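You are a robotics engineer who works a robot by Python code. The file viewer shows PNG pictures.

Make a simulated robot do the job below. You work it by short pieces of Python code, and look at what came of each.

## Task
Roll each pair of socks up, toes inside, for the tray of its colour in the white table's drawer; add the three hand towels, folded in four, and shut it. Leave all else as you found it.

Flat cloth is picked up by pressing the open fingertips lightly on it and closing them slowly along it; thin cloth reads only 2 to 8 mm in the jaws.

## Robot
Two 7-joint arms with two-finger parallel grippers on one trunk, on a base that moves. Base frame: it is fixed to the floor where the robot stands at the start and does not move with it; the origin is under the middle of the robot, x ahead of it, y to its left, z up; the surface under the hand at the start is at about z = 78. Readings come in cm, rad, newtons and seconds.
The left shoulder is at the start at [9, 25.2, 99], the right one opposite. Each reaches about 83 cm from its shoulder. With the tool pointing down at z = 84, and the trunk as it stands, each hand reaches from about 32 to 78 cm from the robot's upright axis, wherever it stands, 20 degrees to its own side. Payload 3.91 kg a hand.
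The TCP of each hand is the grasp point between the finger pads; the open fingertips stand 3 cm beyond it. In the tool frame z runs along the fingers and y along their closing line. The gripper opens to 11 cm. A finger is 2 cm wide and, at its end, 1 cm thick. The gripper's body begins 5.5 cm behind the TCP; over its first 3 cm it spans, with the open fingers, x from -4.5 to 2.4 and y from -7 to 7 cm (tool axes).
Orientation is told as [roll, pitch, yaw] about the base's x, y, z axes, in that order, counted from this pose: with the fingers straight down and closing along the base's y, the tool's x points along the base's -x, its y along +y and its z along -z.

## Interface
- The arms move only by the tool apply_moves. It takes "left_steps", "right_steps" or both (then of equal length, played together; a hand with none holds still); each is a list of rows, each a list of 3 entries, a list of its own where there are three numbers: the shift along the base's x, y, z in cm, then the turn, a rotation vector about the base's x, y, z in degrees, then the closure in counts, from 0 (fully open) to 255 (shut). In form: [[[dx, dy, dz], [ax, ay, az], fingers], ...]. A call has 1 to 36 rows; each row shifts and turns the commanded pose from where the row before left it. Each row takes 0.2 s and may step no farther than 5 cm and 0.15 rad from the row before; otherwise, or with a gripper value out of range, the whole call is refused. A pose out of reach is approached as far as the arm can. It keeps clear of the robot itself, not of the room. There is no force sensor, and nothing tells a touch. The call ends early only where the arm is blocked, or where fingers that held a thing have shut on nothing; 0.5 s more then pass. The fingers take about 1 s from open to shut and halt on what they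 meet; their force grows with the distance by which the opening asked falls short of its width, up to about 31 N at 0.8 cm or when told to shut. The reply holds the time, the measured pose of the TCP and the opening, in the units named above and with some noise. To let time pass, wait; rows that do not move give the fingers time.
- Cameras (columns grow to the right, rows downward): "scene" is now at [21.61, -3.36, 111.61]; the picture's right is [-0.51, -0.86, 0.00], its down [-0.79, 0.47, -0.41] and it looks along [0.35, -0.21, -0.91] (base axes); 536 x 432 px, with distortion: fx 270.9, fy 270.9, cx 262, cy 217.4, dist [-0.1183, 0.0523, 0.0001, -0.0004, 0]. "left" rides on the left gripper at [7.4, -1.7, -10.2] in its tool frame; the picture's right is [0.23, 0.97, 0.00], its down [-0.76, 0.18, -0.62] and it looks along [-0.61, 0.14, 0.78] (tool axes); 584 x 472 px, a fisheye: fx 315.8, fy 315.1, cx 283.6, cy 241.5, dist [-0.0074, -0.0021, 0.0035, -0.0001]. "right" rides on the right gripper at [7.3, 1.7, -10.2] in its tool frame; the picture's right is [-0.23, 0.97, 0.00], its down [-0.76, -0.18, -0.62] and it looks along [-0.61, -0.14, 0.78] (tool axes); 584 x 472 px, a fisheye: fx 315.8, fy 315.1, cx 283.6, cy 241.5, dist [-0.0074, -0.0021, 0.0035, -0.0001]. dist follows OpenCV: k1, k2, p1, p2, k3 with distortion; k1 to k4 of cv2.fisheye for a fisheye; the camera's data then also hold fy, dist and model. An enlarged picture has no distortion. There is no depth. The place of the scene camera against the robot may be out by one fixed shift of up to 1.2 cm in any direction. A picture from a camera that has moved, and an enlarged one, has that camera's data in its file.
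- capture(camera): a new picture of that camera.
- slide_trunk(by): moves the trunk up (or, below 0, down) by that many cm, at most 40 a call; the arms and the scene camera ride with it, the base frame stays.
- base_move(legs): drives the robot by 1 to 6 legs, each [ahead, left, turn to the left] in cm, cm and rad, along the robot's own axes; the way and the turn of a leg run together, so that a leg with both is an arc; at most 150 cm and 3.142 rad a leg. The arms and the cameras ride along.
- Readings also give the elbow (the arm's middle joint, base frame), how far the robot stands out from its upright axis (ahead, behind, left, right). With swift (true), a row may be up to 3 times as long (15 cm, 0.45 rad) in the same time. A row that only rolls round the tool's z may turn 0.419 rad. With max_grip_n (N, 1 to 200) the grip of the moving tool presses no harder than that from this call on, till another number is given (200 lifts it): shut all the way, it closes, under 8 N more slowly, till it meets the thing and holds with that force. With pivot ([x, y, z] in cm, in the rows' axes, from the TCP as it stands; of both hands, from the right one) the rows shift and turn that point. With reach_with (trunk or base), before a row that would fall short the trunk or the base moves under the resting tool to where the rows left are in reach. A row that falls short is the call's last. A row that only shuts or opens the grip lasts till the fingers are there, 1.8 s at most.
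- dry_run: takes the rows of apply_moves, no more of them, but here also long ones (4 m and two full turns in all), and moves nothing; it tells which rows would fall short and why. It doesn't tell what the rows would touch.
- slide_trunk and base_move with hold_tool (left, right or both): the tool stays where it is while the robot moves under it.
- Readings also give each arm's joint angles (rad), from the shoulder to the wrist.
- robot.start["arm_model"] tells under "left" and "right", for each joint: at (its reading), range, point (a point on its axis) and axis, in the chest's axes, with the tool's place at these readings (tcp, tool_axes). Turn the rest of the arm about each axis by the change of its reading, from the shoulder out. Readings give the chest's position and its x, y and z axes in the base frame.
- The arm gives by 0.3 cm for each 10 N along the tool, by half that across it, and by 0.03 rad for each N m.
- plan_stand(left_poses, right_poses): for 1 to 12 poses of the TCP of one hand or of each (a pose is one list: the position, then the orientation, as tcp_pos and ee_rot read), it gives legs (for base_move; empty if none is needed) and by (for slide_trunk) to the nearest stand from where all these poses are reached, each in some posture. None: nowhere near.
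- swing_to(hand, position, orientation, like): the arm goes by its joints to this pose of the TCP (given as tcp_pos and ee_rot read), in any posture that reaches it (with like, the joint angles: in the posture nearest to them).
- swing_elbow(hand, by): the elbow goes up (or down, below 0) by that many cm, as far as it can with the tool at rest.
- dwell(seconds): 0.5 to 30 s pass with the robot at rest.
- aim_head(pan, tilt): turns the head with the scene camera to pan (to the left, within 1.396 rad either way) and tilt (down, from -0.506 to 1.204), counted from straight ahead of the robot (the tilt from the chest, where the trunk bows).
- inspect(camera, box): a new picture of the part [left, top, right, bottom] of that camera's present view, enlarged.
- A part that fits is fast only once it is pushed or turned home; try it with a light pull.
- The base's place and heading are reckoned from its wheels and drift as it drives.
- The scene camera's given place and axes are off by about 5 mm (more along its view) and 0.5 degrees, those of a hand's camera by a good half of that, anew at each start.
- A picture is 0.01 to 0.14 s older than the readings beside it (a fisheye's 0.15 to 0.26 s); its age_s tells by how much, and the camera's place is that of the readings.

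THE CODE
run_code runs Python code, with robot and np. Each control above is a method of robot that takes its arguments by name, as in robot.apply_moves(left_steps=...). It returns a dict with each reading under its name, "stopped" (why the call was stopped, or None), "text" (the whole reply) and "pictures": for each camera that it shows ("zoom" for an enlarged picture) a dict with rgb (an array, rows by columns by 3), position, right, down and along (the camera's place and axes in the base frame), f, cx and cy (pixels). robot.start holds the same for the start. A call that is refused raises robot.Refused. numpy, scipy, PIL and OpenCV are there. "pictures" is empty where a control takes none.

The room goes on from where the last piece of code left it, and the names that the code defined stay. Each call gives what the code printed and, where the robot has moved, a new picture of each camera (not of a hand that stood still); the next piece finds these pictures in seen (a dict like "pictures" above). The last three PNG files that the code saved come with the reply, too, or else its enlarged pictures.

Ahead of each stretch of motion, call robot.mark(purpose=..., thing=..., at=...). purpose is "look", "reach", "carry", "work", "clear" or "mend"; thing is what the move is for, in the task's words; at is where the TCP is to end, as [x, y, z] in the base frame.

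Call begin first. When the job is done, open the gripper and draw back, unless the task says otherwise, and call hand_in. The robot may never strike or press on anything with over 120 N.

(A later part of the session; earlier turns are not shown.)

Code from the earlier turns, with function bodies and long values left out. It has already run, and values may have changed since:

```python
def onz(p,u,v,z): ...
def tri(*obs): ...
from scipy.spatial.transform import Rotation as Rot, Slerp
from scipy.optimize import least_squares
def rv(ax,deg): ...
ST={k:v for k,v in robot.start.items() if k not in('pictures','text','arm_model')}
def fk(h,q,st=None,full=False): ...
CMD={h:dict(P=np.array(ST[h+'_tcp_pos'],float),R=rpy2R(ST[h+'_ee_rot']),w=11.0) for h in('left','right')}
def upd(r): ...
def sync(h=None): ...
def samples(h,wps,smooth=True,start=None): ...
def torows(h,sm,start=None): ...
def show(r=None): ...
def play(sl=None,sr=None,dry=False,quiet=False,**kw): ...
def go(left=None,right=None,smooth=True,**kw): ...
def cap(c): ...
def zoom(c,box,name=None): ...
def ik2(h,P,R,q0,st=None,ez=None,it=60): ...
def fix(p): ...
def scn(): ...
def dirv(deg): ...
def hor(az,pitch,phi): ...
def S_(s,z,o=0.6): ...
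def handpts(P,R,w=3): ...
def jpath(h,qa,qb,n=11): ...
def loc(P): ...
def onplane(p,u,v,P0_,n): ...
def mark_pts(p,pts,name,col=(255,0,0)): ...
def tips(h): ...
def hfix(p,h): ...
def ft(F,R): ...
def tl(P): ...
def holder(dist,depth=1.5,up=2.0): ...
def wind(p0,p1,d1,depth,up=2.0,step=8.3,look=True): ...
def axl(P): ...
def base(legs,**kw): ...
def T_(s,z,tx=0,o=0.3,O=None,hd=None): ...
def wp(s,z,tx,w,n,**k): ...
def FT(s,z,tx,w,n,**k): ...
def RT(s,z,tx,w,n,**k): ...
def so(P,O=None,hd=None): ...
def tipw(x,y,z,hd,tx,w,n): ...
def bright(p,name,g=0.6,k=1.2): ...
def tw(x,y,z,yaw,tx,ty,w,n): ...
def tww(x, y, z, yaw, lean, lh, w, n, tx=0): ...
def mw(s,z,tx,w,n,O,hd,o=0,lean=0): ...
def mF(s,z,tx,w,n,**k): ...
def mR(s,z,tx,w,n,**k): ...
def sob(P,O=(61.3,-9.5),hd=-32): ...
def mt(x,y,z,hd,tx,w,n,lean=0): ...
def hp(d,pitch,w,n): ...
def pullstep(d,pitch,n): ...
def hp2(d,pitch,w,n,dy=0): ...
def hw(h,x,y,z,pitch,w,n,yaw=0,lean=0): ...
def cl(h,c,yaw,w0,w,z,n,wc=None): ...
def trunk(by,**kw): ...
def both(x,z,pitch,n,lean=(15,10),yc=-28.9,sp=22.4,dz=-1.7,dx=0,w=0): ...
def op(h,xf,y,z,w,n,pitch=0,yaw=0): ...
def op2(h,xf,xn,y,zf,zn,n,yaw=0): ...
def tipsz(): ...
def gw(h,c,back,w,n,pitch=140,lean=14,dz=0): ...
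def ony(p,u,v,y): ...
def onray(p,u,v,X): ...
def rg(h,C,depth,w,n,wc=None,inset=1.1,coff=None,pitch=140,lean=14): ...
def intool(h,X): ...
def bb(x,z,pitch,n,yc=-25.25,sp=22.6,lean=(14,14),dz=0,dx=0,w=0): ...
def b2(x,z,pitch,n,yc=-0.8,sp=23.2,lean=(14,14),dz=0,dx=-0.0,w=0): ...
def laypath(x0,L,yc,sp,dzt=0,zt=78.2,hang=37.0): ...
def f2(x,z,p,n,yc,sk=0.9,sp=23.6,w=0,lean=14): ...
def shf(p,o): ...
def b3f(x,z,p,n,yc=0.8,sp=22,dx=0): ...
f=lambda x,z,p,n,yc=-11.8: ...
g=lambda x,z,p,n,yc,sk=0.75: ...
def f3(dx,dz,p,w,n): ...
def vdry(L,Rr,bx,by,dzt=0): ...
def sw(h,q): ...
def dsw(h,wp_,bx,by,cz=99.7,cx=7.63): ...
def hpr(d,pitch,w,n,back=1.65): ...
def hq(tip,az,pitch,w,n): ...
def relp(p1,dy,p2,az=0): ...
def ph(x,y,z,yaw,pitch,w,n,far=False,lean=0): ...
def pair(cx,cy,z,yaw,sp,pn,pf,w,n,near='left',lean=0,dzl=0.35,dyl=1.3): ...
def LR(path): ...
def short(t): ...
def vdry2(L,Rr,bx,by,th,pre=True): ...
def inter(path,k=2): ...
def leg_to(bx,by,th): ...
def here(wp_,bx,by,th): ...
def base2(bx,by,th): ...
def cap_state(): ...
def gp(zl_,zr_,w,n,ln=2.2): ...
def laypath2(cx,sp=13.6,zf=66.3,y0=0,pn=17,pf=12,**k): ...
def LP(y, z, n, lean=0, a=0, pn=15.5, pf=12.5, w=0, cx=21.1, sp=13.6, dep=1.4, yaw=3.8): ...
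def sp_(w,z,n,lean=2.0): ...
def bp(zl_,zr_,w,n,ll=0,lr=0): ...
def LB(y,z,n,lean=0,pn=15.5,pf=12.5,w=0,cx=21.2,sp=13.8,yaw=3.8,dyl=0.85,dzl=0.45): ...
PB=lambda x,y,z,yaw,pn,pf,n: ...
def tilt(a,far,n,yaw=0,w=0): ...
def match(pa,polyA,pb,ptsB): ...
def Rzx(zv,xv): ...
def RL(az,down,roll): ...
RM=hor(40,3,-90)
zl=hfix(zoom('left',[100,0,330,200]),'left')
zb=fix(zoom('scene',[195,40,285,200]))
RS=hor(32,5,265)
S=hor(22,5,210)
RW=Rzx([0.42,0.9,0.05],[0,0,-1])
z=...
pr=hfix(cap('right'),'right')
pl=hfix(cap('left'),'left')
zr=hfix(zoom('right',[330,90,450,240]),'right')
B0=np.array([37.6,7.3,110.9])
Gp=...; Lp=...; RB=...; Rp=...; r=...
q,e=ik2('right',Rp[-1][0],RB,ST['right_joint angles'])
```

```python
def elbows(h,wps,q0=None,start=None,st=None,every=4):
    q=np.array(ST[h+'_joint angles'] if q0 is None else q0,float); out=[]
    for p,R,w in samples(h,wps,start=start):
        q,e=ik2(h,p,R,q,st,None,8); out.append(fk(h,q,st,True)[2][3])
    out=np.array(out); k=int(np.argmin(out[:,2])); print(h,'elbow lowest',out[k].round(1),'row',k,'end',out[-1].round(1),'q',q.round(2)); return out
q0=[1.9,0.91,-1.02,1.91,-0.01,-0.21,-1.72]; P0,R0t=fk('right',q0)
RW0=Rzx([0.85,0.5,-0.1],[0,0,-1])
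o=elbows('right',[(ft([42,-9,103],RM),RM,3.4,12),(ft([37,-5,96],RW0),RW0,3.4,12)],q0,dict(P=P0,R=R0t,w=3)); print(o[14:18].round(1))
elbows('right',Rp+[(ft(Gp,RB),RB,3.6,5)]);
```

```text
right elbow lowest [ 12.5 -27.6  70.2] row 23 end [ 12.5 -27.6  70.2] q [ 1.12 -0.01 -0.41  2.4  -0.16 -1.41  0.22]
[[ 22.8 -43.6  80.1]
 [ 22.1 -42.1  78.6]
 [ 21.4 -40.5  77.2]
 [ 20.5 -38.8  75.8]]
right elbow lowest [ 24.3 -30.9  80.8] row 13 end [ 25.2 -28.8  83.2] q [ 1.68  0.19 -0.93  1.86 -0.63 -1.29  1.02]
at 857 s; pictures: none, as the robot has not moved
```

```python
trunk(9,hold_tool='both'); upd(cap_state()); sync(); CMD['right']['w']=3.4; show()
ps=scn(); pr=hfix(cap('right'),'right')
z=fix(zoom('scene',[165,130,315,290])); bright(z,'s.png',0.55,1.2)
for dsh,az in [((5,-4,-2),15),((5,-4,-4),15),((6,-5,-2),18)]:
    dsh=np.array(dsh,float); RB=hor(az,-18,180); Gp=B0+dsh+np.array([2.0,-0.5,0.9])
    Lp=[(CMD['left']['P']+dsh,CMD['left']['R'],0,14)]
    Rm=hor((az+65)/2,-10,180)
    Rp=[(ft([39,-8,107],Rm),Rm,3.5,7),(ft(Gp-6*RB[:,2],RB),RB,3.6,8)]
    r=go(Lp+[(None,None,0,6)],Rp+[(ft(Gp,RB),RB,3.6,5)],dry=True); elbows('right',Rp+[(ft(Gp,RB),RB,3.6,5)])
    if 'short' not in r['text']: print(dsh,az); break
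```

```text
trunk None [-15.37, -12.39, 107.88] [0.7992, 0.2868, -0.5281] [70.0, 31.0, 31.0, 60.0] [-33.2, 18.2]
left [ 41.49   7.41 128.21] err [0. 0. 0.] rot err [0. 0. 0.] w 0.2 q [ 2.26 -0.09 -0.98  1.28  0.01 -1.65  2.47] elb [10.01, 17.9, 112.82]
right [ 41.71 -10.67 106.25] err [0. 0. 0.] rot err [0. 0. 0.] w 3.29 q [ 1.63  1.03 -1.    2.    0.96 -0.19  0.42] elb [20.58, -55.08, 99.01]
t 859.0 base [-20.84, -14.22, 0.341] chest [-15.37, -12.39, 107.88]
left rows 20 max step 0.8 max deg 0.0
right rows 20 max step 1.79 max deg 3.75
every row is in reach
right elbow lowest [ 14.2 -29.8  80.2] row 12 end [ 16.1 -24.9  83.4] q [ 1.27 -0.03 -0.64  1.8  -0.86 -0.96  0.84]
[ 5. -4. -2.] 15
at 859 s; pictures: scene, s.png
```

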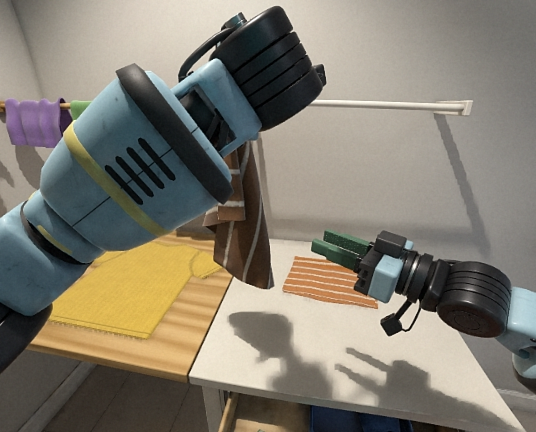

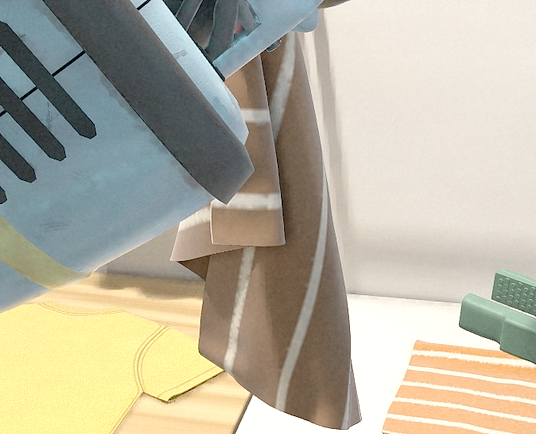

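```python
for ez in (99,105,110,115):
    q,e=ik2('right',CMD['right']['P'],CMD['right']['R'],ST['right_joint angles'],None,ez); print(ez,q.round(2),round(e,2))
    elbows('right',Rp+[(ft(Gp,RB),RB,3.6,5)],q)
for el in (0,-8):
  RB2=hor(15,el,180); Rm=hor(40,el+10,180)
  elbows('right',[(ft([39,-8,107],Rm),Rm,3.5,7),(ft(Gp-6*RB2[:,2],RB2),RB2,3.6,8),(ft(Gp,RB2),RB2,3.6,5)])
```

```text
99 [ 1.63  1.03 -1.    2.    0.96 -0.19  0.42] 0.0
right elbow lowest [ 14.2 -29.8  80.3] row 12 end [ 16.1 -24.9  83.4] q [ 1.27 -0.03 -0.64  1.8  -0.86 -0.96  0.84]
105 [ 2.01  1.09 -1.47  2.   -0.35 -0.11  1.86] 0.01
right elbow lowest [ 27.7 -33.7 101.6] row 14 end [ 27.9 -33.3 103. ] q [ 2.    0.36 -1.54  1.8  -0.43 -1.52  1.58]
110 [ 2.35  1.07 -1.9   2.   -1.05 -0.23  2.68] 0.02
right elbow lowest [ 21.1 -55.5 112. ] row 0 end [ 27.1 -31.3 114.1] q [ 2.39  0.29 -1.99  1.8  -0.13 -1.63  1.96]
115 [ 2.64  0.99 -2.26  2.   -1.19 -0.39  2.93] 0.0
right elbow lowest [ 21.  -54.1 115.9] row 0 end [ 25.9 -29.8 117.4] q [ 2.5   0.23 -2.13  1.8  -0.03 -1.64  2.09]
right elbow lowest [ 24.7 -41.4  93.3] row 9 end [ 25.5 -30.   95.1] q [ 1.72  0.23 -1.01  1.84 -0.27 -1.51  1.04]
right elbow lowest [ 22.1 -35.2  87.6] row 11 end [ 22.8 -28.7  89.9] q [ 1.54  0.16 -0.89  1.84 -0.53 -1.33  0.96]
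at 859 s; pictures: none, as the robot has not moved
```

```python
dsh=np.array([5,-4,-2.]); RB=hor(15,0,180); Rm=hor(40,10,180); Gp=B0+dsh+np.array([2.3,-0.6,1.0])
Lp=[(CMD['left']['P']+dsh,CMD['left']['R'],0,14)]
Rp=[(ft([38.5,-8,107],Rm),Rm,3.5,7),(ft(Gp-6*RB[:,2],RB),RB,3.6,8)]
r=go(Lp+[(None,None,0,6)],Rp+[(ft(Gp,RB),RB,3.6,5)],dry=True)
if 'short' not in r['text']:
    robot.mark(purpose='mend',thing='brown hand towel',at=[float(v) for v in ft(Gp,RB)])
    go(Lp,Rp); r=robot.dwell(seconds=1.5); upd(r); tipsz()
    ps=scn(); pl=hfix(cap('left'),'left')
    zr=hfix(zoom('right',[180,60,400,280]),'right'); bright(zr,'r.png',0.55,1.2)
    z=fix(zoom('scene',[200,170,320,290])); bright(z,'s.png',0.55,1.2)
```

```text
left rows 20 max step 0.8 max deg 0.0
right rows 20 max step 1.78 max deg 4.04
every row is in reach
left [ 46.44   3.33 126.35] err [-0.05 -0.08  0.14] rot err [-0.16  0.04 -0.22] w 0.2 q [ 2.67 -0.19 -1.72  0.94  0.69 -1.35  2.92] elb [6.99, 12.8, 122.9]
right [ 36.19   0.39 109.95] err [-0.02  0.02  0.05] rot err [-0.21  0.06  0.07] w 3.6 q [ 1.69  0.23 -1.02  2.04 -0.3  -1.68  1.  ] elb [25.22, -30.0, 94.19]
t 863.6 base [-20.84, -14.22, 0.341] chest [-15.37, -12.39, 107.85]
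left [ 48.95   4.93 125.99] [ 48.98   4.92 126.19]
right [ 38.6    2.89 109.9 ] [ 39.55  -0.58 109.92]
at 866 s; pictures: scene, right, left, r.png, s.png
```

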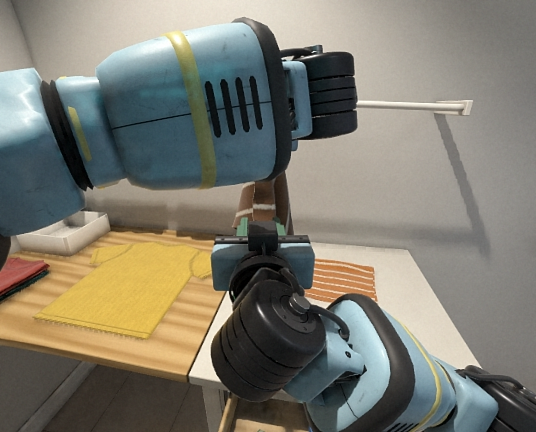

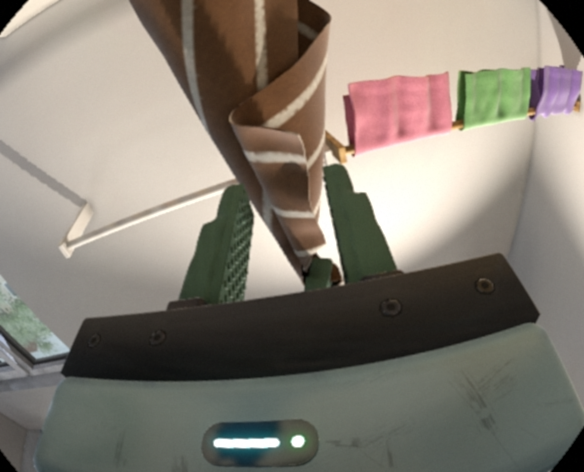

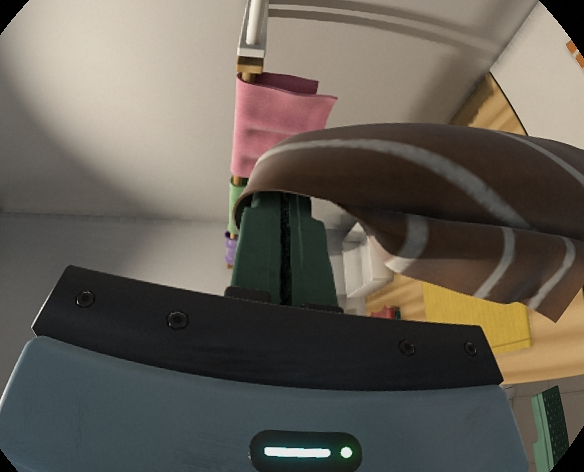

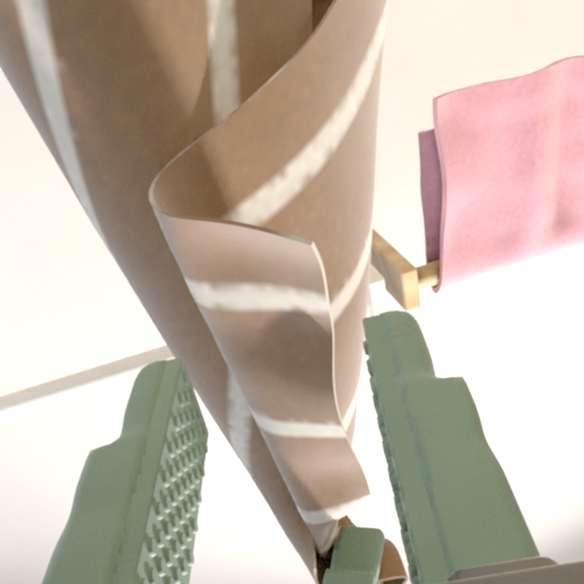

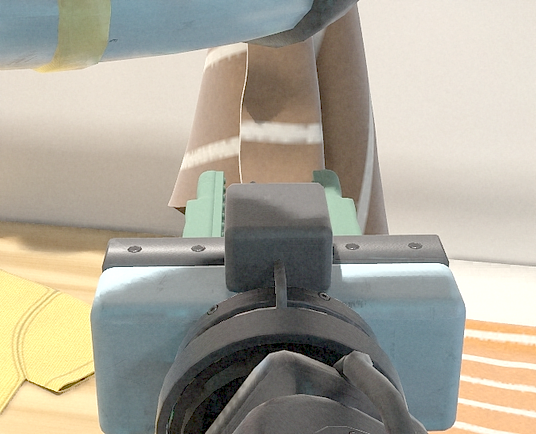

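```python
X,e=tri((zr,314,242),(pl,556,322)); print(X.round(2),e,intool('right',X))
Xp=onray(zr,314,242,B0+dsh); print(Xp.round(2),intool('right',Xp),(B0+dsh))
st=tri((zr,328,305),(z,240,130)); print('stripe end',st,intool('right',st[0]))
for (u,v) in [(260,228),(200,218),(155,205)]: print(intool('right',onz(zr,u,v,Xp[2]-0.3-0.004*(314-u))))
```

```text
[ 41.97   3.44 108.38] [0.11, 0.11] [1.51 1.46 3.39]
[ 42.66   3.52 108.57] [1.33 1.35 4.09] [ 42.6   3.3 108.9]
stripe end (array([ 44.4 ,   3.96, 111.04]), [0.05, 0.05]) [-1.15  1.3   5.87]
[1.85 0.11 4.44]
[ 2.09 -1.45  5.6 ]
[ 2.27 -2.84  7.18]
at 866 s; pictures: none, as the robot has not moved
```

```python
Bw=np.array([42.5,3.5,108.5])
for az in (-15,-10,-5,0,5):
    R_=hor(az,0,180); d_=dirv(az); lf=dirv(az+90)
    G=Bw+2.3*d_-0.75*lf+np.array([0,0,1.0])
    Rp=[(ft(G-4*d_,R_),R_,3.4,5),(ft(G,R_),R_,3.4,5)]
    r=go(None,Rp,dry=True); elbows('right',Rp)
    if 'short' not in r['text']: print(az,G); break
```

```text
right rows 10 max step 1.15 max deg 6.0
every row is in reach
right elbow lowest [ 24.8 -27.4  94.7] row 0 end [ 23.3 -20.7  97.8] q [ 1.81 -0.05 -1.08  1.44 -0.57 -1.89  1.11]
-15 [ 44.53   2.18 109.5 ]
at 866 s; pictures: scene
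```

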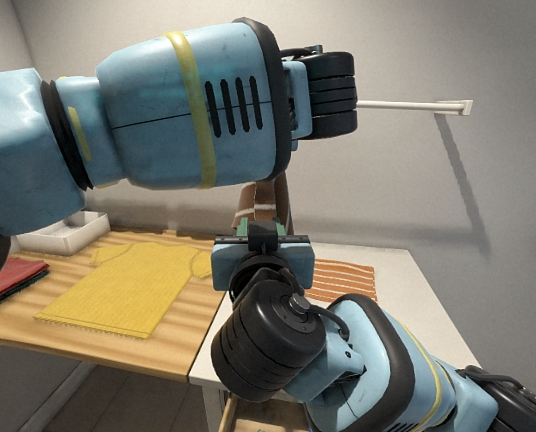

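```python
go(None,Rp); tipsz()
pl=hfix(cap('left'),'left')
zr2=hfix(zoom('right',[180,90,400,300]),'right'); bright(zr2,'r.png',0.55,1.2)
zl=hfix(zoom('left',[440,230,584,400]),'left'); bright(zl,'l.png',0.55,1.2)
```

```text
left [ 46.42   3.36 126.36] err [-0.07 -0.05  0.15] rot err [-0.29  0.03 -0.22] w 0.2 q [ 2.66 -0.18 -1.72  0.94  0.69 -1.35  2.92] elb [6.99, 12.8, 122.9]
right [ 41.68   2.96 109.53] err [0.05 0.   0.03] rot err [-0.05  0.09  0.1 ] w 3.29 q [ 1.69 -0.13 -0.92  1.44 -0.76 -1.8   0.99] elb [21.1, -19.11, 94.71]
t 868.9 base [-20.84, -14.22, 0.341] chest [-15.4, -12.39, 107.95]
left [ 48.94   4.95 125.99] [ 48.97   4.94 126.19]
right [ 45.     3.78 109.52] [ 44.16   0.6  109.53]
at 869 s; pictures: scene, right, r.png, l.png
```

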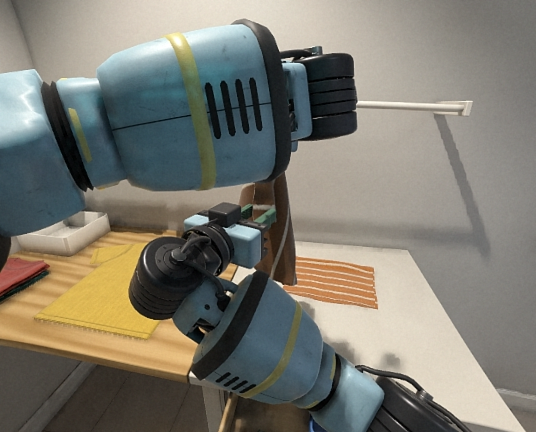

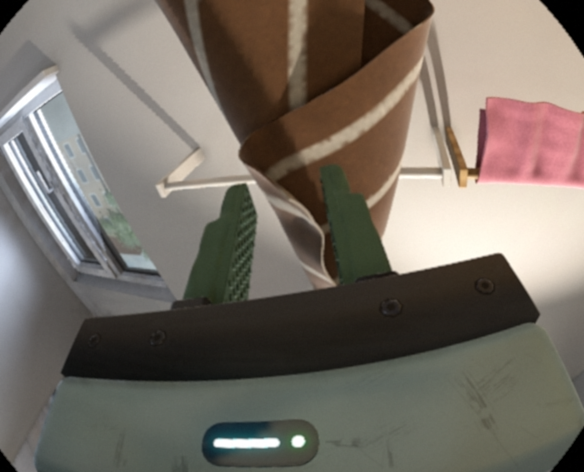

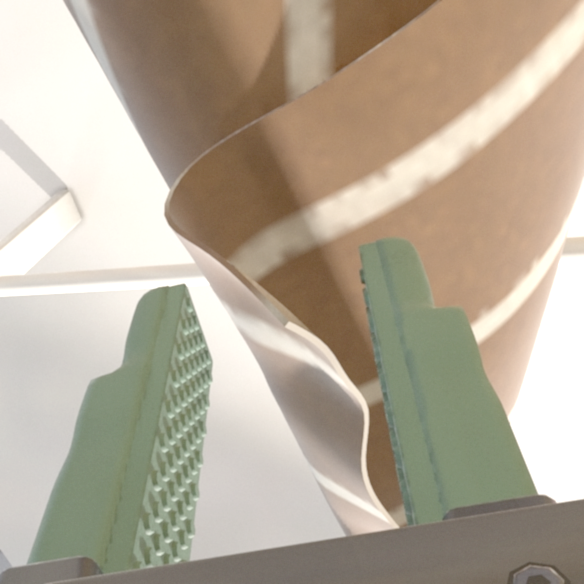

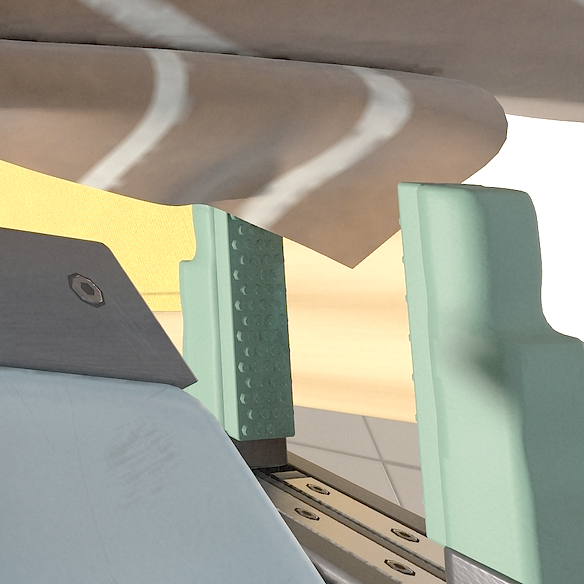

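```python
ps=scn(); pl=cap('left'); pr=cap('right')
bright(ps,'s.png',0.8,1.05); bright(pl,'l.png',0.7,1.1); bright(pr,'r.png',0.7,1.1)
print(ST)
```

```text
{'stopped': None, 't': 868.9, 'left_tcp_pos': [46.42, 3.36, 126.36], 'left_ee_rot': [-1.481, -0.08, 2.122], 'left_gripper_width': 0.2, 'left_joint angles': [2.662, -0.185, -1.723, 0.944, 0.689, -1.351, 2.922], 'left_elbow': [6.99, 12.8, 122.9], 'right_tcp_pos': [41.68, 2.96, 109.53], 'right_ee_rot': [-0.759, -1.569, 0.499], 'right_gripper_width': 3.29, 'right_joint angles': [1.689, -0.126, -0.922, 1.443, -0.764, -1.799, 0.993], 'right_elbow': [21.1, -19.11, 94.71], 'trunk travel left (down, up)': [-33.2, 18.2], 'robot x, y, heading': [-20.84, -14.22, 0.341], 'stands out': [73.0, 31.0, 32.0, 31.0], 'chest position': [-15.4, -12.39, 107.95], 'chest axes': [[0.7997, 0.2869, -0.5274], [-0.3378, 0.9412, -0.0001], [0.4964, 0.1782, 0.8496]], 'head pan, tilt': [-0.099, 0.401]}
at 869 s; pictures: s.png, l.png, r.png
```

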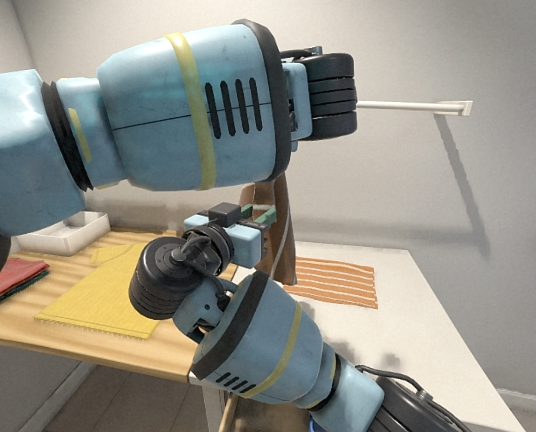

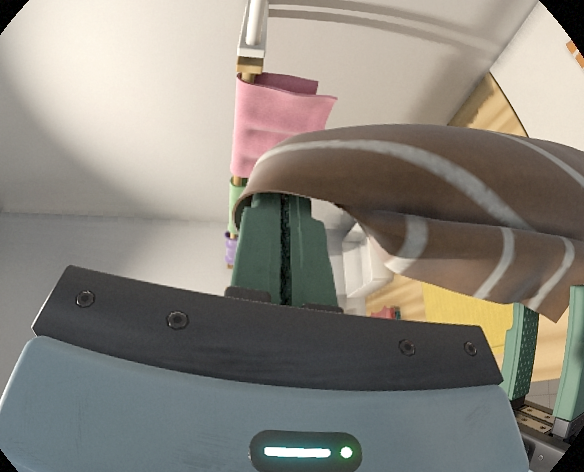

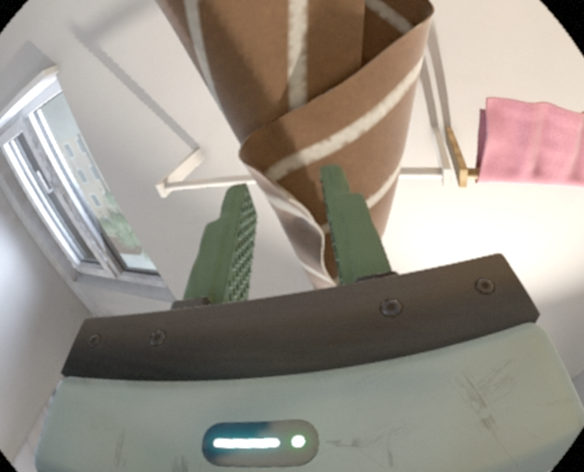

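```python
R=CMD['right']['R']; P=CMD['right']['P']
robot.mark(purpose='mend',thing='brown hand towel: second hem corner',at=[float(v) for v in P+0.4*R[:,2]])
go(right=[(P+0.4*R[:,2],R,3.3,1),(None,None,0,5),(None,None,0,2)])
pr=cap('right'); pl=cap('left'); bright(pr,'r.png',0.7,1.1); z1=zoom('left',[420,200,584,400]); bright(z1,'z.png',0.7,1.1)
```

```text
left [ 46.43   3.34 126.36] err [-0.06 -0.07  0.15] rot err [-0.29  0.03 -0.22] w 0.2 q [ 2.66 -0.18 -1.72  0.94  0.69 -1.35  2.92] elb [6.99, 12.8, 122.9]
right [ 42.04   2.9  109.59] err [0.02 0.05 0.09] rot err [ 0.   -0.01  0.16] w 0.2 q [ 1.69 -0.12 -0.92  1.44 -0.76 -1.79  1.  ] elb [21.22, -19.19, 94.79]
t 871.1 base [-20.84, -14.22, 0.341] chest [-15.39, -12.39, 107.95]
at 871 s; pictures: scene, right, r.png, z.png
```

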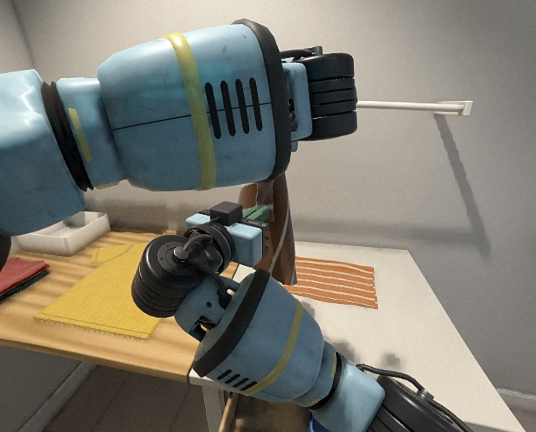

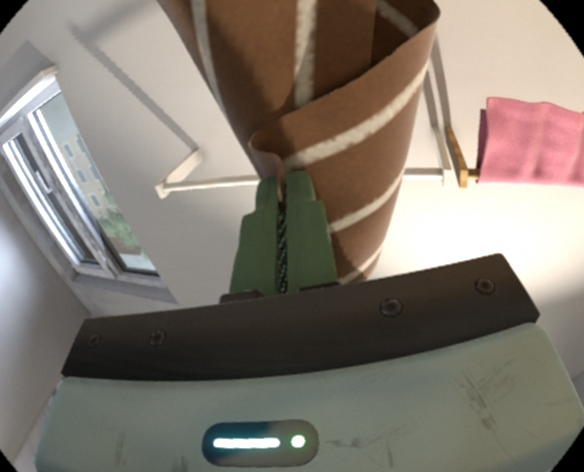

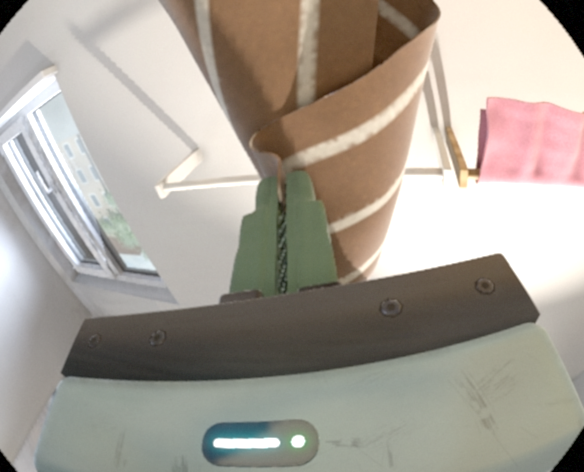

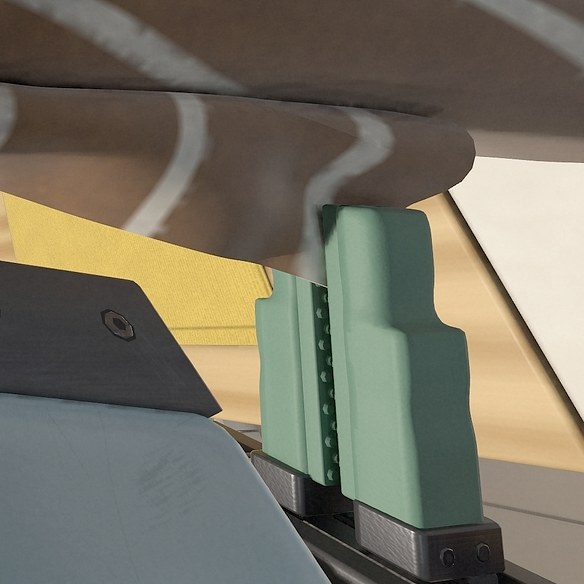

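```python
def lh(x,y,z,az,pitch,phi,w,n):
    R=hor(az,pitch,phi); return (ft([x,y,z],R),R,w,n)
def trace(h,wps,q0=None,start=None,st=None):
    q=np.array(ST[h+'_joint angles'] if q0 is None else q0,float)
    S_=samples(h,wps,start=start); T=np.cumsum([w[3] for w in wps])
    for i,(p,R,w) in enumerate(S_):
        q,e=ik2(h,p,R,q,st,None,12)
        if i+1 in T:
            print(h,i+1,(p+3*R[:,2]).round(1),'err %.2f'%e,'q',q.round(2),'elb',fk(h,q,st,True)[2][3].round(0))
    return q
Lw=[lh(48,6,126,18,5,200,0,9),lh(46,7.5,125.5,0,7,135,0,9),lh(43.5,9,124.5,-22,10,68,0,9),lh(40,9.5,122,-48,15,0,0,9),
    lh(36,9.5,116.8,-52,18,0,0,3),lh(42,9.5,113.5,-50,20,0,0,3),lh(50,9.5,105.7,-45,22,0,0,4),lh(56.5,9.5,98.8,-42,25,0,0,4),lh(60,9.5,95.3,-42,28,-5,0,2),
    lh(56,9.5,94,-48,32,-20,0,3),lh(50.4,9.5,90,-60,38,-45,0,4),lh(45.4,9.5,84.3,-72,44,-68,0,4),lh(42.5,9.5,80.7,-80,48,-82,0,3),lh(40.5,9.5,79.1,-84,50,-88,0,2)]
q=trace('left',Lw)
```

```text
left 9 [ 48.   6. 126.] err 0.00 q [ 2.82  0.02 -1.93  1.26  0.83 -1.06  1.93] elb [  3.  19. 127.]
left 18 [ 46.    7.5 125.5] err 0.49 q [ 2.95  0.22 -2.09  1.48  0.85 -0.63  0.85] elb [ -2.  24. 130.]
left 27 [ 43.5   9.  124.5] err 7.16 q [ 2.95  0.34 -2.32  1.53  0.68 -0.03 -0.16] elb [ -3.  28. 129.]
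left 36 [ 40.    9.5 122. ] err 0.00 q [ 2.79  0.51 -2.04  1.33 -0.01  0.57 -1.04] elb [ -4.  33. 125.]
left 39 [ 36.    9.5 116.8] err 0.00 q [ 2.78  0.62 -2.06  1.53 -0.04  0.55 -1.1 ] elb [ -6.  36. 123.]
left 42 [ 42.    9.5 113.5] err 0.00 q [ 2.66  0.48 -2.05  1.3  -0.04  0.59 -1.13] elb [ -1.  33. 121.]
left 46 [ 50.    9.5 105.7] err 0.00 q [ 2.46  0.27 -2.05  0.96 -0.04  0.59 -1.19] elb [  5.  29. 116.]
left 50 [56.5  9.5 98.8] err 0.88 q [ 2.17 -0.13 -2.06  0.11 -0.05  0.92 -1.23] elb [ 11.  16. 107.]
left 52 [60.   9.5 95.3] err 5.02 q [ 2.13 -0.14 -2.05  0.11 -0.08  0.89 -1.3 ] elb [ 11.  16. 106.]
left 55 [56.   9.5 94. ] err 3.20 q [ 2.13 -0.12 -2.    0.11 -0.18  1.03 -1.6 ] elb [ 11.  17. 106.]
left 59 [50.4  9.5 90. ] err 1.32 q [ 2.09 -0.1  -1.95  0.1  -0.3   1.23 -2.18] elb [ 11.  17. 105.]
left 63 [45.4  9.5 84.3] err 0.16 q [ 2.04 -0.08 -1.97  0.15 -0.38  1.33 -2.73] elb [ 10.  18. 103.]
left 66 [42.5  9.5 80.7] err 1.24 q [ 2.03 -0.01 -1.95  0.31 -0.48  1.32 -2.98] elb [ 10.  20. 102.]
left 68 [40.5  9.5 79.1] err 2.22 q [ 1.99  0.09 -1.73  0.53 -0.78  1.29 -2.98] elb [  9.  23. 102.]
at 871 s; pictures: none, as the robot has not moved
```

```python
Lw=[lh(48.5,6,125.7,18,6,200,0,9),lh(47,7.5,125,0,9,135,0,9),lh(44.5,9,124.5,-22,11,68,0,9),lh(41,9.5,124,-46,13,0,0,9)]
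Rw=[lh(44.5,0.5,110.5,-5,3,200,0,9),lh(43.5,-3,113,4,8,225,0,9),lh(42,-8,118,10,14,250,0,9),hw('right',40,-11.3,123.5,68,0,9,0,14)]
trace('left',Lw);trace('right',Rw)
r=go(Lw,Rw,dry=True)
SL=samples('left',Lw);SR=samples('right',Rw)
print([round(float(np.linalg.norm(a[0]+3*a[1][:,2]-b[0]-3*b[1][:,2])),1) for a,b in zip(SL,SR)])
print(fk('left',ST['left_joint angles'],None,True)[2])
```

```text
left 9 [ 48.5   6.  125.7] err 0.00 q [ 2.81  0.01 -1.92  1.23  0.85 -1.05  1.9 ] elb [  3.  18. 127.]
left 18 [ 47.    7.5 125. ] err 0.53 q [ 2.95  0.18 -2.12  1.42  0.94 -0.59  0.79] elb [ -1.  23. 130.]
left 27 [ 44.5   9.  124.5] err 7.94 q [ 2.95  0.29 -2.37  1.47  0.72  0.03 -0.16] elb [ -3.  27. 129.]
left 36 [ 41.    9.5 124. ] err 0.00 q [ 2.81  0.49 -2.04  1.29  0.02  0.55 -1.03] elb [ -4.  33. 125.]
right 9 [ 44.5   0.5 110.5] err 0.02 q [ 1.7   0.02 -0.92  1.67 -0.54 -1.78  0.59] elb [ 23. -23.  95.]
right 18 [ 43.5  -3.  113. ] err 0.00 q [ 1.77  0.19 -0.88  1.9  -0.22 -1.83  0.12] elb [ 26. -29.  97.]
right 27 [ 42.  -8. 118.] err 0.00 q [ 1.93  0.35 -0.78  2.02  0.17 -1.92 -0.34] elb [ 28. -34. 103.]
right 36 [ 40.  -11.3 123.5] err 0.27 q [ 2.13  0.43 -0.71  1.98  0.55 -1.99 -0.6 ] elb [ 28. -36. 109.]
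left rows 36 max step 0.4 max deg 8.47
right rows 36 max step 0.92 max deg 3.09
left hand would fall short: row 35, 36 (row 35: joint 7 at its end (1 is at the shoulder); short by 0.4 cm and 0.14 rad; another posture of the arm reaches the last pose; with reach_with the robot looks for a place from which the rows are in reach)
[17.2, 17.2, 17.2, 17.1, 17.0, 16.9, 16.8, 16.7, 16.7, 16.6, 16.6, 16.5, 16.4, 16.4, 16.3, 16.3, 16.3, 16.3, 16.5, 16.6, 16.8, 17.0, 17.3, 17.5, 17.8, 18.1, 18.4, 18.6, 18.9, 19.2, 19.5, 19.7, 20.0, 20.3, 20.5, 20.8]
[array([-19.94,   5.31, 106.89]), array([-22.3 ,  11.9 , 106.89]), array([-13.74,  13.03, 111.9 ]), array([  7.01,  12.82, 122.92]), array([ 15.61,   7.91, 125.64]), array([ 30.42,  -6.64, 128.01]), array([ 35.06,  -3.72, 127.52])]
at 871 s; pictures: scene
```

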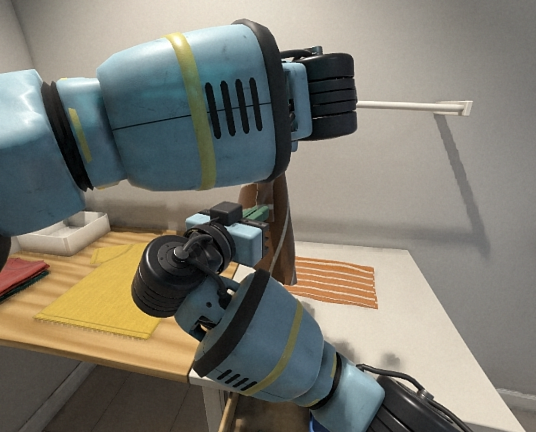

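```python
def jtip(h,qA,qB,tipf,n):
    out=[];q=np.array(qA,float);Q=[]
    for t in np.arange(1,n+1)/n:
        qn=(1-t)*np.array(qA)+t*np.array(qB); tg=tipf(t)
        def f(x):
            P,R=fk(h,np.r_[x,qn[4:]]); return np.r_[P+3*R[:,2]-tg,0.5*(x-qn[:4])]
        x=least_squares(f,qn[:4]).x; q=np.r_[x,qn[4:]]; P,R=fk(h,q); out.append((P,R,0,1));Q.append(q)
    return out,np.array(Q)
qA=np.array(ST['left_joint angles']); qB=np.array([2.78,0.49,-2.04,1.29,0.02,0.55,-1.03])
PA,RA_=fk('left',qA); print(PA,CMD['left']['P'],np.degrees(Rot.from_matrix(RA_@CMD['left']['R'].T).as_rotvec()))
tA=PA+3*RA_[:,2]; tB=np.array([41,9.5,124])
LJ,QJ=jtip('left',qA,qB,lambda t:tA+(tB-tA)*t**1.5,36)
for i in range(0,36,4): 
    P,R,_,_=LJ[i]; print(i,(P+3*R[:,2]).round(1),'az %.0f dn %.0f'%(np.degrees(np.arctan2(R[1,2],R[0,2])),-np.degrees(np.arcsin(R[2,2]))),QJ[i].round(2))
rows=torows('left',[(p,R,w) for p,R,w,n in LJ]); print(max(np.linalg.norm(x[1]) for x in rows))
# test for the branch: same path with a further roll of -70 at the end
ext=[(p,R,w) for p,R,w,n in LJ[1:]]+[(LJ[-1][0],LJ[-1][1]@rv([0,0,1],70),0)]
print(robot.dry_run(left_steps=torows('left',ext))['text'])
ext=[(p,R,w) for p,R,w,n in LJ[1:]]+[(LJ[-1][0],LJ[-1][1]@rv([0,0,1],-70),0)]
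print(robot.dry_run(left_steps=torows('left',ext))['text'])
print((hor(-46,13,-70).T@hor(-46,13,0)@rv([0,0,1],70)).round(2))
```

```text
[ 46.43   3.44 126.33] [ 46.49   3.41 126.21] [-0.19  0.07 -0.04]
0 [ 48.9   5.  126. ] az 28 dn 4 [ 2.67 -0.12 -1.74  1.06  0.67 -1.3   2.81]
4 [ 48.6   5.3 126. ] az 15 dn -0 [ 2.7   0.06 -1.8   1.31  0.6  -1.09  2.37]
8 [ 48.    5.6 125.8] az 4 dn -2 [ 2.72  0.19 -1.85  1.43  0.52 -0.88  1.93]
12 [ 47.2   6.  125.6] az -6 dn -2 [ 2.74  0.28 -1.89  1.5   0.45 -0.66  1.49]
16 [ 46.4   6.5 125.4] az -14 dn -2 [ 2.75  0.36 -1.92  1.52  0.37 -0.45  1.06]
20 [ 45.4   7.  125.1] az -22 dn -1 [ 2.76  0.42 -1.96  1.51  0.3  -0.24  0.62]
24 [ 44.4   7.6 124.9] az -29 dn 1 [ 2.77  0.46 -1.98  1.48  0.22 -0.03  0.18]
28 [ 43.2   8.3 124.6] az -36 dn 4 [ 2.78  0.49 -2.    1.43  0.15  0.18 -0.26]
32 [ 42.    9.  124.3] az -42 dn 8 [ 2.79  0.5  -2.02  1.35  0.08  0.39 -0.7 ]
9.9147419504781
every row is in reach
every row is in reach
[[ 1.  0. -0.]
 [-0.  1. -0.]
 [-0.  0.  1.]]
at 871 s; pictures: scene
```

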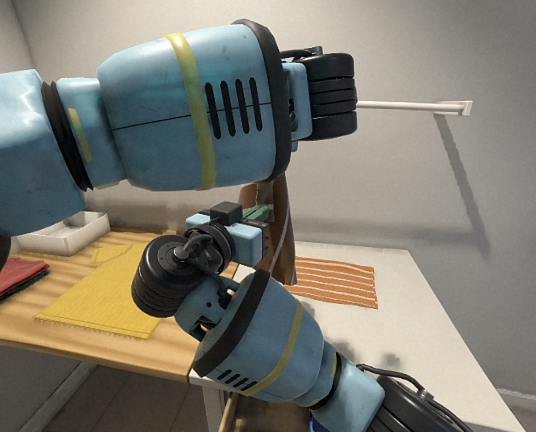

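```python
qA2=qA.copy(); qA2[6]-=np.radians(80)
LJ,QJ=jtip('left',qA2,qB,lambda t:tA+(tB-tA)*t**1.5,32)
P0_,R0c=CMD['left']['P'],CMD['left']['R']
roll=[(P0_,R0c@rv([0,0,1],20*k),0) for k in (1,2,3,4)]
print(np.degrees(Rot.from_matrix(fk('left',qA2)[1].T@roll[-1][1]).as_rotvec()))
SL=roll+[(p,R,w) for p,R,w,n in LJ]
SR=samples('right',Rw)
rows=torows('left',SL); print([round(float(np.linalg.norm(x[1])),1) for x in rows])
print([round(float(np.linalg.norm(a[0]+3*a[1][:,2]-b[0]-3*b[1][:,2])),1) for a,b in zip(SL,SR)])
r=play(SL,SR,dry=True)
ext=SL[1:]+[(SL[-1][0],SL[-1][1]@rv([0,0,1],70),0)]
print(robot.dry_run(left_steps=torows('left',ext))['text'])
if 'every row' in r['text'] and max(np.linalg.norm(x[1]) for x in rows[4:])<8.55:
    robot.mark(purpose='mend',thing='brown hand towel: spread the hem between both hands',at=[float(v) for v in SL[-1][0]])
    play(SL,SR)
```

```text
[-0.04 -0.16  0.12]
[20.0, 20.0, 20.0, 20.0, 8.9, 8.0, 7.5, 7.1, 6.8, 6.6, 6.4, 6.3, 6.2, 6.1, 6.1, 6.0, 6.0, 6.0, 6.0, 6.0, 6.0, 6.0, 6.0, 6.0, 6.1, 6.1, 6.1, 6.1, 6.1, 6.2, 6.2, 6.2, 6.2, 6.2, 6.2, 6.2]
[17.2, 17.1, 17.1, 17.0, 17.1, 17.0, 16.9, 16.7, 16.6, 16.5, 16.4, 16.3, 16.2, 16.1, 16.0, 15.9, 15.9, 15.9, 15.9, 15.9, 16.0, 16.1, 16.3, 16.5, 16.7, 17.0, 17.3, 17.6, 17.9, 18.3, 18.7, 19.1, 19.5, 19.9, 20.4, 20.8]
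left rows 36 max step 0.39 max deg 20.0
right rows 36 max step 0.92 max deg 3.09
left hand would fall short: row 1, 2, 3, 4 (row 1: the arm would meet the robot's body; short by 0.0 cm and 0.279 rad; another posture of the arm reaches the last pose; with reach_with the robot looks for a place from which the rows are in reach)
left hand would fall short: row 1, 2, 3 (row 1: the arm would meet the robot's body; short by 0.0 cm and 0.628 rad; another posture of the arm reaches the last pose; with reach_with the robot looks for a place from which the rows are in reach)
at 871 s; pictures: scene
```

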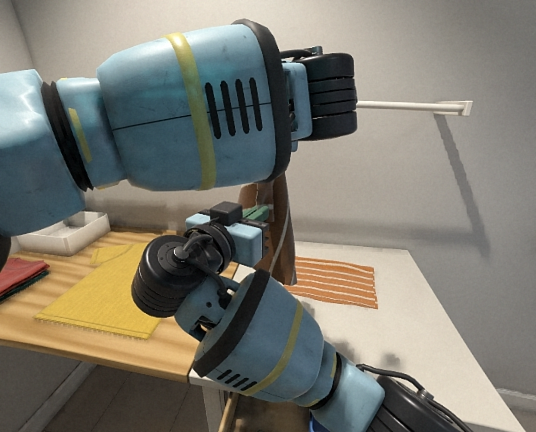

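```python
def jtip2(h,qA,qB,tipf,ts):
    out=[];Q=[]
    for t in ts:
        qn=(1-t)*np.array(qA)+t*np.array(qB); tg=tipf(t)
        def f(x):
            P,R=fk(h,np.r_[x,qn[4:]]); return np.r_[P+3*R[:,2]-tg,0.5*(x-qn[:4])]
        x=least_squares(f,qn[:4]).x; q=np.r_[x,qn[4:]]; P,R=fk(h,q); out.append((P,R,0));Q.append(q)
    return out,np.array(Q)
qB2=qB.copy(); qB2[6]+=np.radians(72)
ts=(np.arange(1,33)/32); ts=ts-0.07*np.sin(np.pi*ts)*(1-ts)
SLa,QJ=jtip2('left',qA,qB2,lambda t:tA+(tB-tA)*t**1.5,ts)
SL=SLa+[(SLa[-1][0],SLa[-1][1]@rv([0,0,1],18*k),0) for k in (1,2,3,4)]
SR=samples('right',Rw)
rows=torows('left',SL); print([round(float(np.linalg.norm(x[1])),1) for x in rows])
print([round(float(np.linalg.norm(a[0]+3*a[1][:,2]-b[0]-3*b[1][:,2])),1) for a,b in zip(SL,SR)])
r=play(SL,SR,dry=True)
extL=SL[:33]+[SL[-1],(SL[-1][0],SL[-1][1]@rv([0,0,1],70),0)]; extR=SR[:33]+[SR[-1],SR[-1]]
r2=robot.dry_run(left_steps=torows('left',extL),right_steps=torows('right',extR)); print(r2['text'])
if 'every row' in r['text'] and 'every row' in r2['text'] and max(np.linalg.norm(x[1]) for x in rows[:32])<8.55:
    robot.mark(purpose='mend',thing='brown hand towel: spread the hem between both hands',at=[float(v) for v in SL[-1][0]])
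    play(SL,SR)
```

```text
[7.3, 6.8, 6.5, 6.3, 6.2, 6.2, 6.2, 6.2, 6.2, 6.2, 6.3, 6.3, 6.4, 6.5, 6.6, 6.6, 6.7, 6.8, 6.8, 6.9, 6.9, 6.9, 6.9, 6.9, 6.9, 6.9, 6.9, 6.8, 6.7, 6.7, 6.6, 6.5, 18.0, 18.0, 18.0, 18.0]
[17.3, 17.2, 17.1, 17.0, 16.9, 16.8, 16.7, 16.6, 16.5, 16.4, 16.3, 16.2, 16.1, 16.0, 15.9, 15.9, 15.8, 15.9, 15.9, 15.9, 16.1, 16.2, 16.4, 16.7, 17.0, 17.4, 17.7, 18.1, 18.5, 18.9, 19.3, 19.7, 20.0, 20.3, 20.6, 20.8]
left rows 36 max step 0.41 max deg 18.0
right rows 36 max step 0.92 max deg 3.09
every row is in reach
every row is in reach
left [ 38.95  11.51 124.82] err [-0.03 -0.11  0.17] rot err [-0.41 -0.18 -0.16] w 0.2 q [ 2.49  0.54 -1.5   1.29 -0.73  0.65 -0.56] elb [-1.0, 35.1, 118.0]
right [ 37.27 -11.99 124.6 ] err [-0.03  0.04  0.01] rot err [-0.08  0.4   0.1 ] w 0.2 q [ 2.15  0.45 -0.73  1.98  0.59 -1.98 -0.58] elb [28.0, -37.0, 109.81]
t 879.1 base [-20.84, -14.22, 0.341] chest [-15.39, -12.42, 108.03]
at 879 s; pictures: scene, right, left
```

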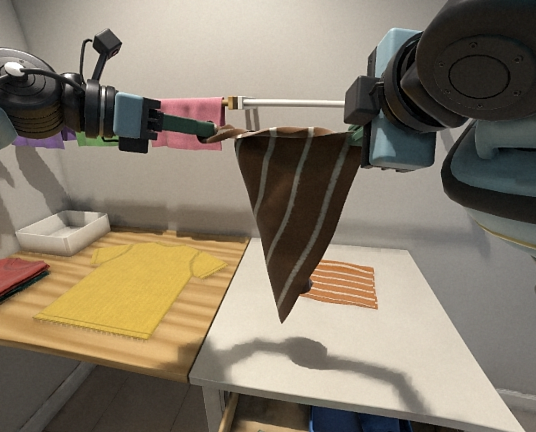

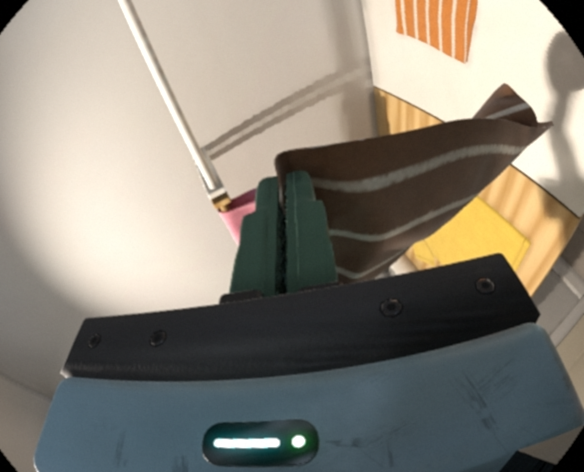

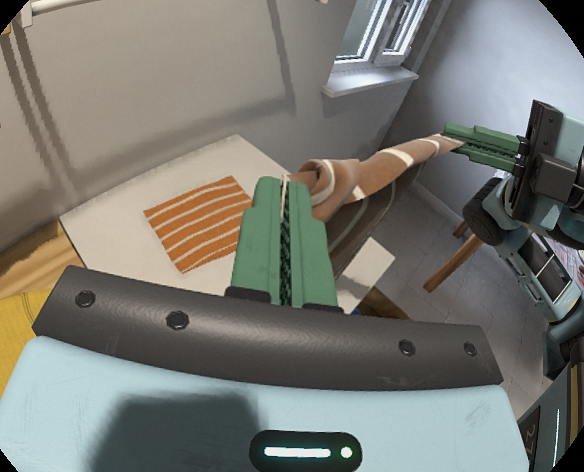

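```python
z1=zoom('scene',[190,95,290,175]); bright(z1,'z1.png',0.6,1.15)
z2=zoom('left',[260,120,420,280]); bright(z2,'z2.png',0.8,1.05)
z3=zoom('scene',[190,100,390,330]); bright(z3,'z3.png',0.6,1.15)
```

```text
at 881 s; pictures: z1.png, z2.png, z3.png
```

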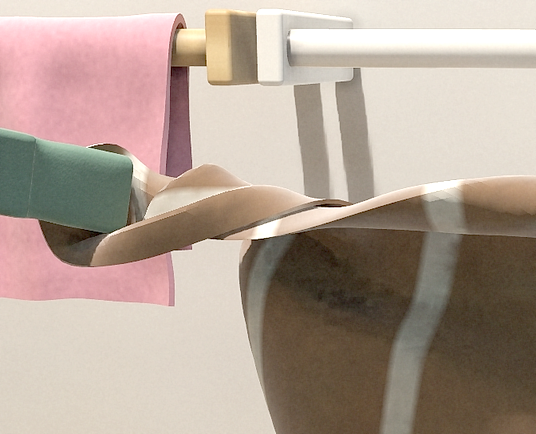

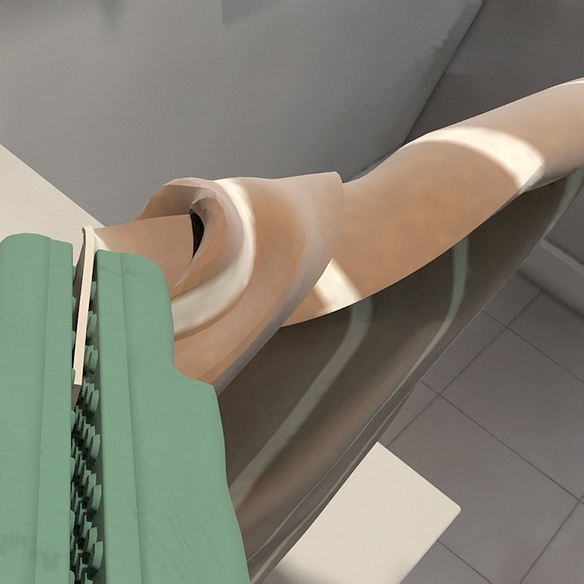

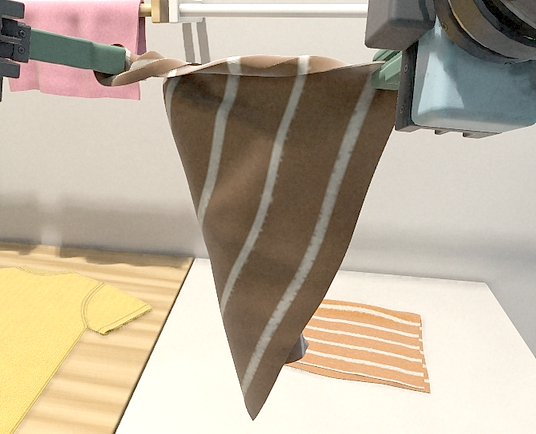

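```python
qA=np.array(ST['left_joint angles']); PA,RA_=fk('left',qA); tA=PA+3*RA_[:,2]; tB=np.array([40.5,9.5,123.5])
def unw(nroll,rolldeg,n,phi_end=300):
    P0_,R0c=CMD['left']['P'],CMD['left']['R']
    S_=[(P0_,R0c@rv([0,0,1],-rolldeg*k),0) for k in range(1,nroll+1)]
    q1=qA.copy(); q1[6]+=np.radians(nroll*rolldeg)
    q2=qA.copy(); q2[4]+=np.pi; q2[5]*=-1; q2[6]+=np.pi-np.radians(360-phi_end)
    Sb,Q=jtip2('left',q1,q2,lambda t:tA+(tB-tA)*t,np.arange(1,n+1)/n)
    return S_+Sb,Q
for nroll,rd,n in((5,22,31),(6,23,30),(7,23,29),(8,23,28)):
    SL,Q=unw(nroll,rd,n); rows=torows('left',SL)
    print(nroll,rd,'max',round(max(np.linalg.norm(x[1]) for x in rows[nroll:]),1),short(robot.dry_run(left_steps=rows)['text']))
for i in range(0,len(Q),3):
    P,R,_=SL[nroll+i]; print(i,'az %.0f dn %.0f'%(np.degrees(np.arctan2(R[1,2],R[0,2])),-np.degrees(np.arcsin(R[2,2]))),Q[i].round(2))
```

```text
5 22 max 7.0 OK
6 23 max 6.5 OK
7 23 max 6.0 left : row 31, 32, 33, 34, 35, 36 (row 31: joint 1, 7 at its end (1 is at the shoulder); short by 0.2 cm and 0.087 rad
8 23 max 5.6 left : row 31, 32, 33, 34, 35, 36 (row 31: joint 1, 7 at its end (1 is at the shoulder); short by 0.2 cm and 0.07 rad
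0 az -48 dn 9 [ 2.48  0.56 -1.51  1.3  -0.62  0.6   2.62]
3 az -49 dn -0 [ 2.44  0.59 -1.55  1.36 -0.29  0.46  2.5 ]
6 az -47 dn -7 [ 2.41  0.62 -1.58  1.44  0.05  0.32  2.38]
9 az -43 dn -11 [ 2.4   0.64 -1.59  1.53  0.39  0.18  2.26]
12 az -38 dn -10 [ 2.4   0.65 -1.58  1.6   0.72  0.05  2.14]
15 az -34 dn -6 [ 2.43  0.66 -1.56  1.64  1.06 -0.09  2.02]
18 az -33 dn -0 [ 2.46  0.65 -1.54  1.63  1.4  -0.23  1.9 ]
21 az -34 dn 6 [ 2.48  0.63 -1.51  1.57  1.73 -0.37  1.78]
24 az -39 dn 11 [ 2.5   0.6  -1.5   1.46  2.07 -0.51  1.66]
27 az -47 dn 13 [ 2.49  0.56 -1.5   1.32  2.41 -0.65  1.54]
at 881 s; pictures: scene
```

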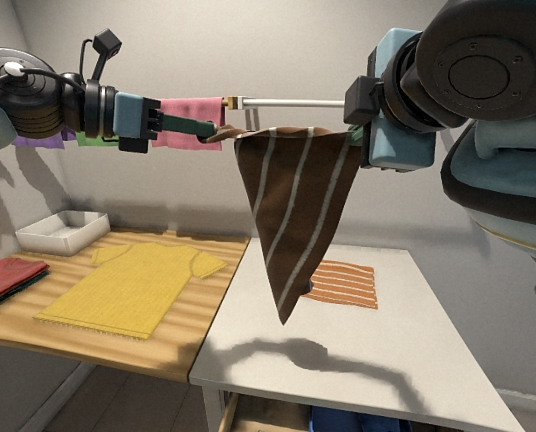

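```python
SL,Q=unw(5,22,28); rows=torows('left',SL); print(max(np.linalg.norm(x[1]) for x in rows[5:]))
r=robot.dry_run(left_steps=rows); print(r['text'])
r2=robot.dry_run(left_steps=torows('left',SL+[(SL[-1][0],SL[-1][1]@rv([0,0,1],-40),0)])); print(r2['text'])
if 'every row' in r['text'] and 'every row' in r2['text']:
    robot.mark(purpose='mend',thing='brown hand towel: unwind the twisted corner',at=[float(v) for v in SL[-1][0]])
    play(SL,None)
    z1=zoom('scene',[190,95,290,175]); bright(z1,'z1.png',0.6,1.15)
```

```text
7.749209741872474
every row is in reach
every row is in reach
left [ 38.45  11.58 124.35] err [-0.05 -0.05  0.2 ] rot err [-0.35  0.1  -0.56] w 0.2 q [ 2.45  0.55 -1.42  1.31  2.34 -0.68  1.58] elb [-0.81, 35.49, 116.72]
right [ 37.26 -11.99 124.61] err [-0.04  0.04  0.02] rot err [-0.05  0.29  0.03] w 0.2 q [ 2.15  0.45 -0.73  1.98  0.59 -1.99 -0.58] elb [28.0, -37.0, 109.81]
t 888.3 base [-20.84, -14.22, 0.341] chest [-15.37, -12.38, 107.85]
at 888 s; pictures: scene, left, z1.png
```

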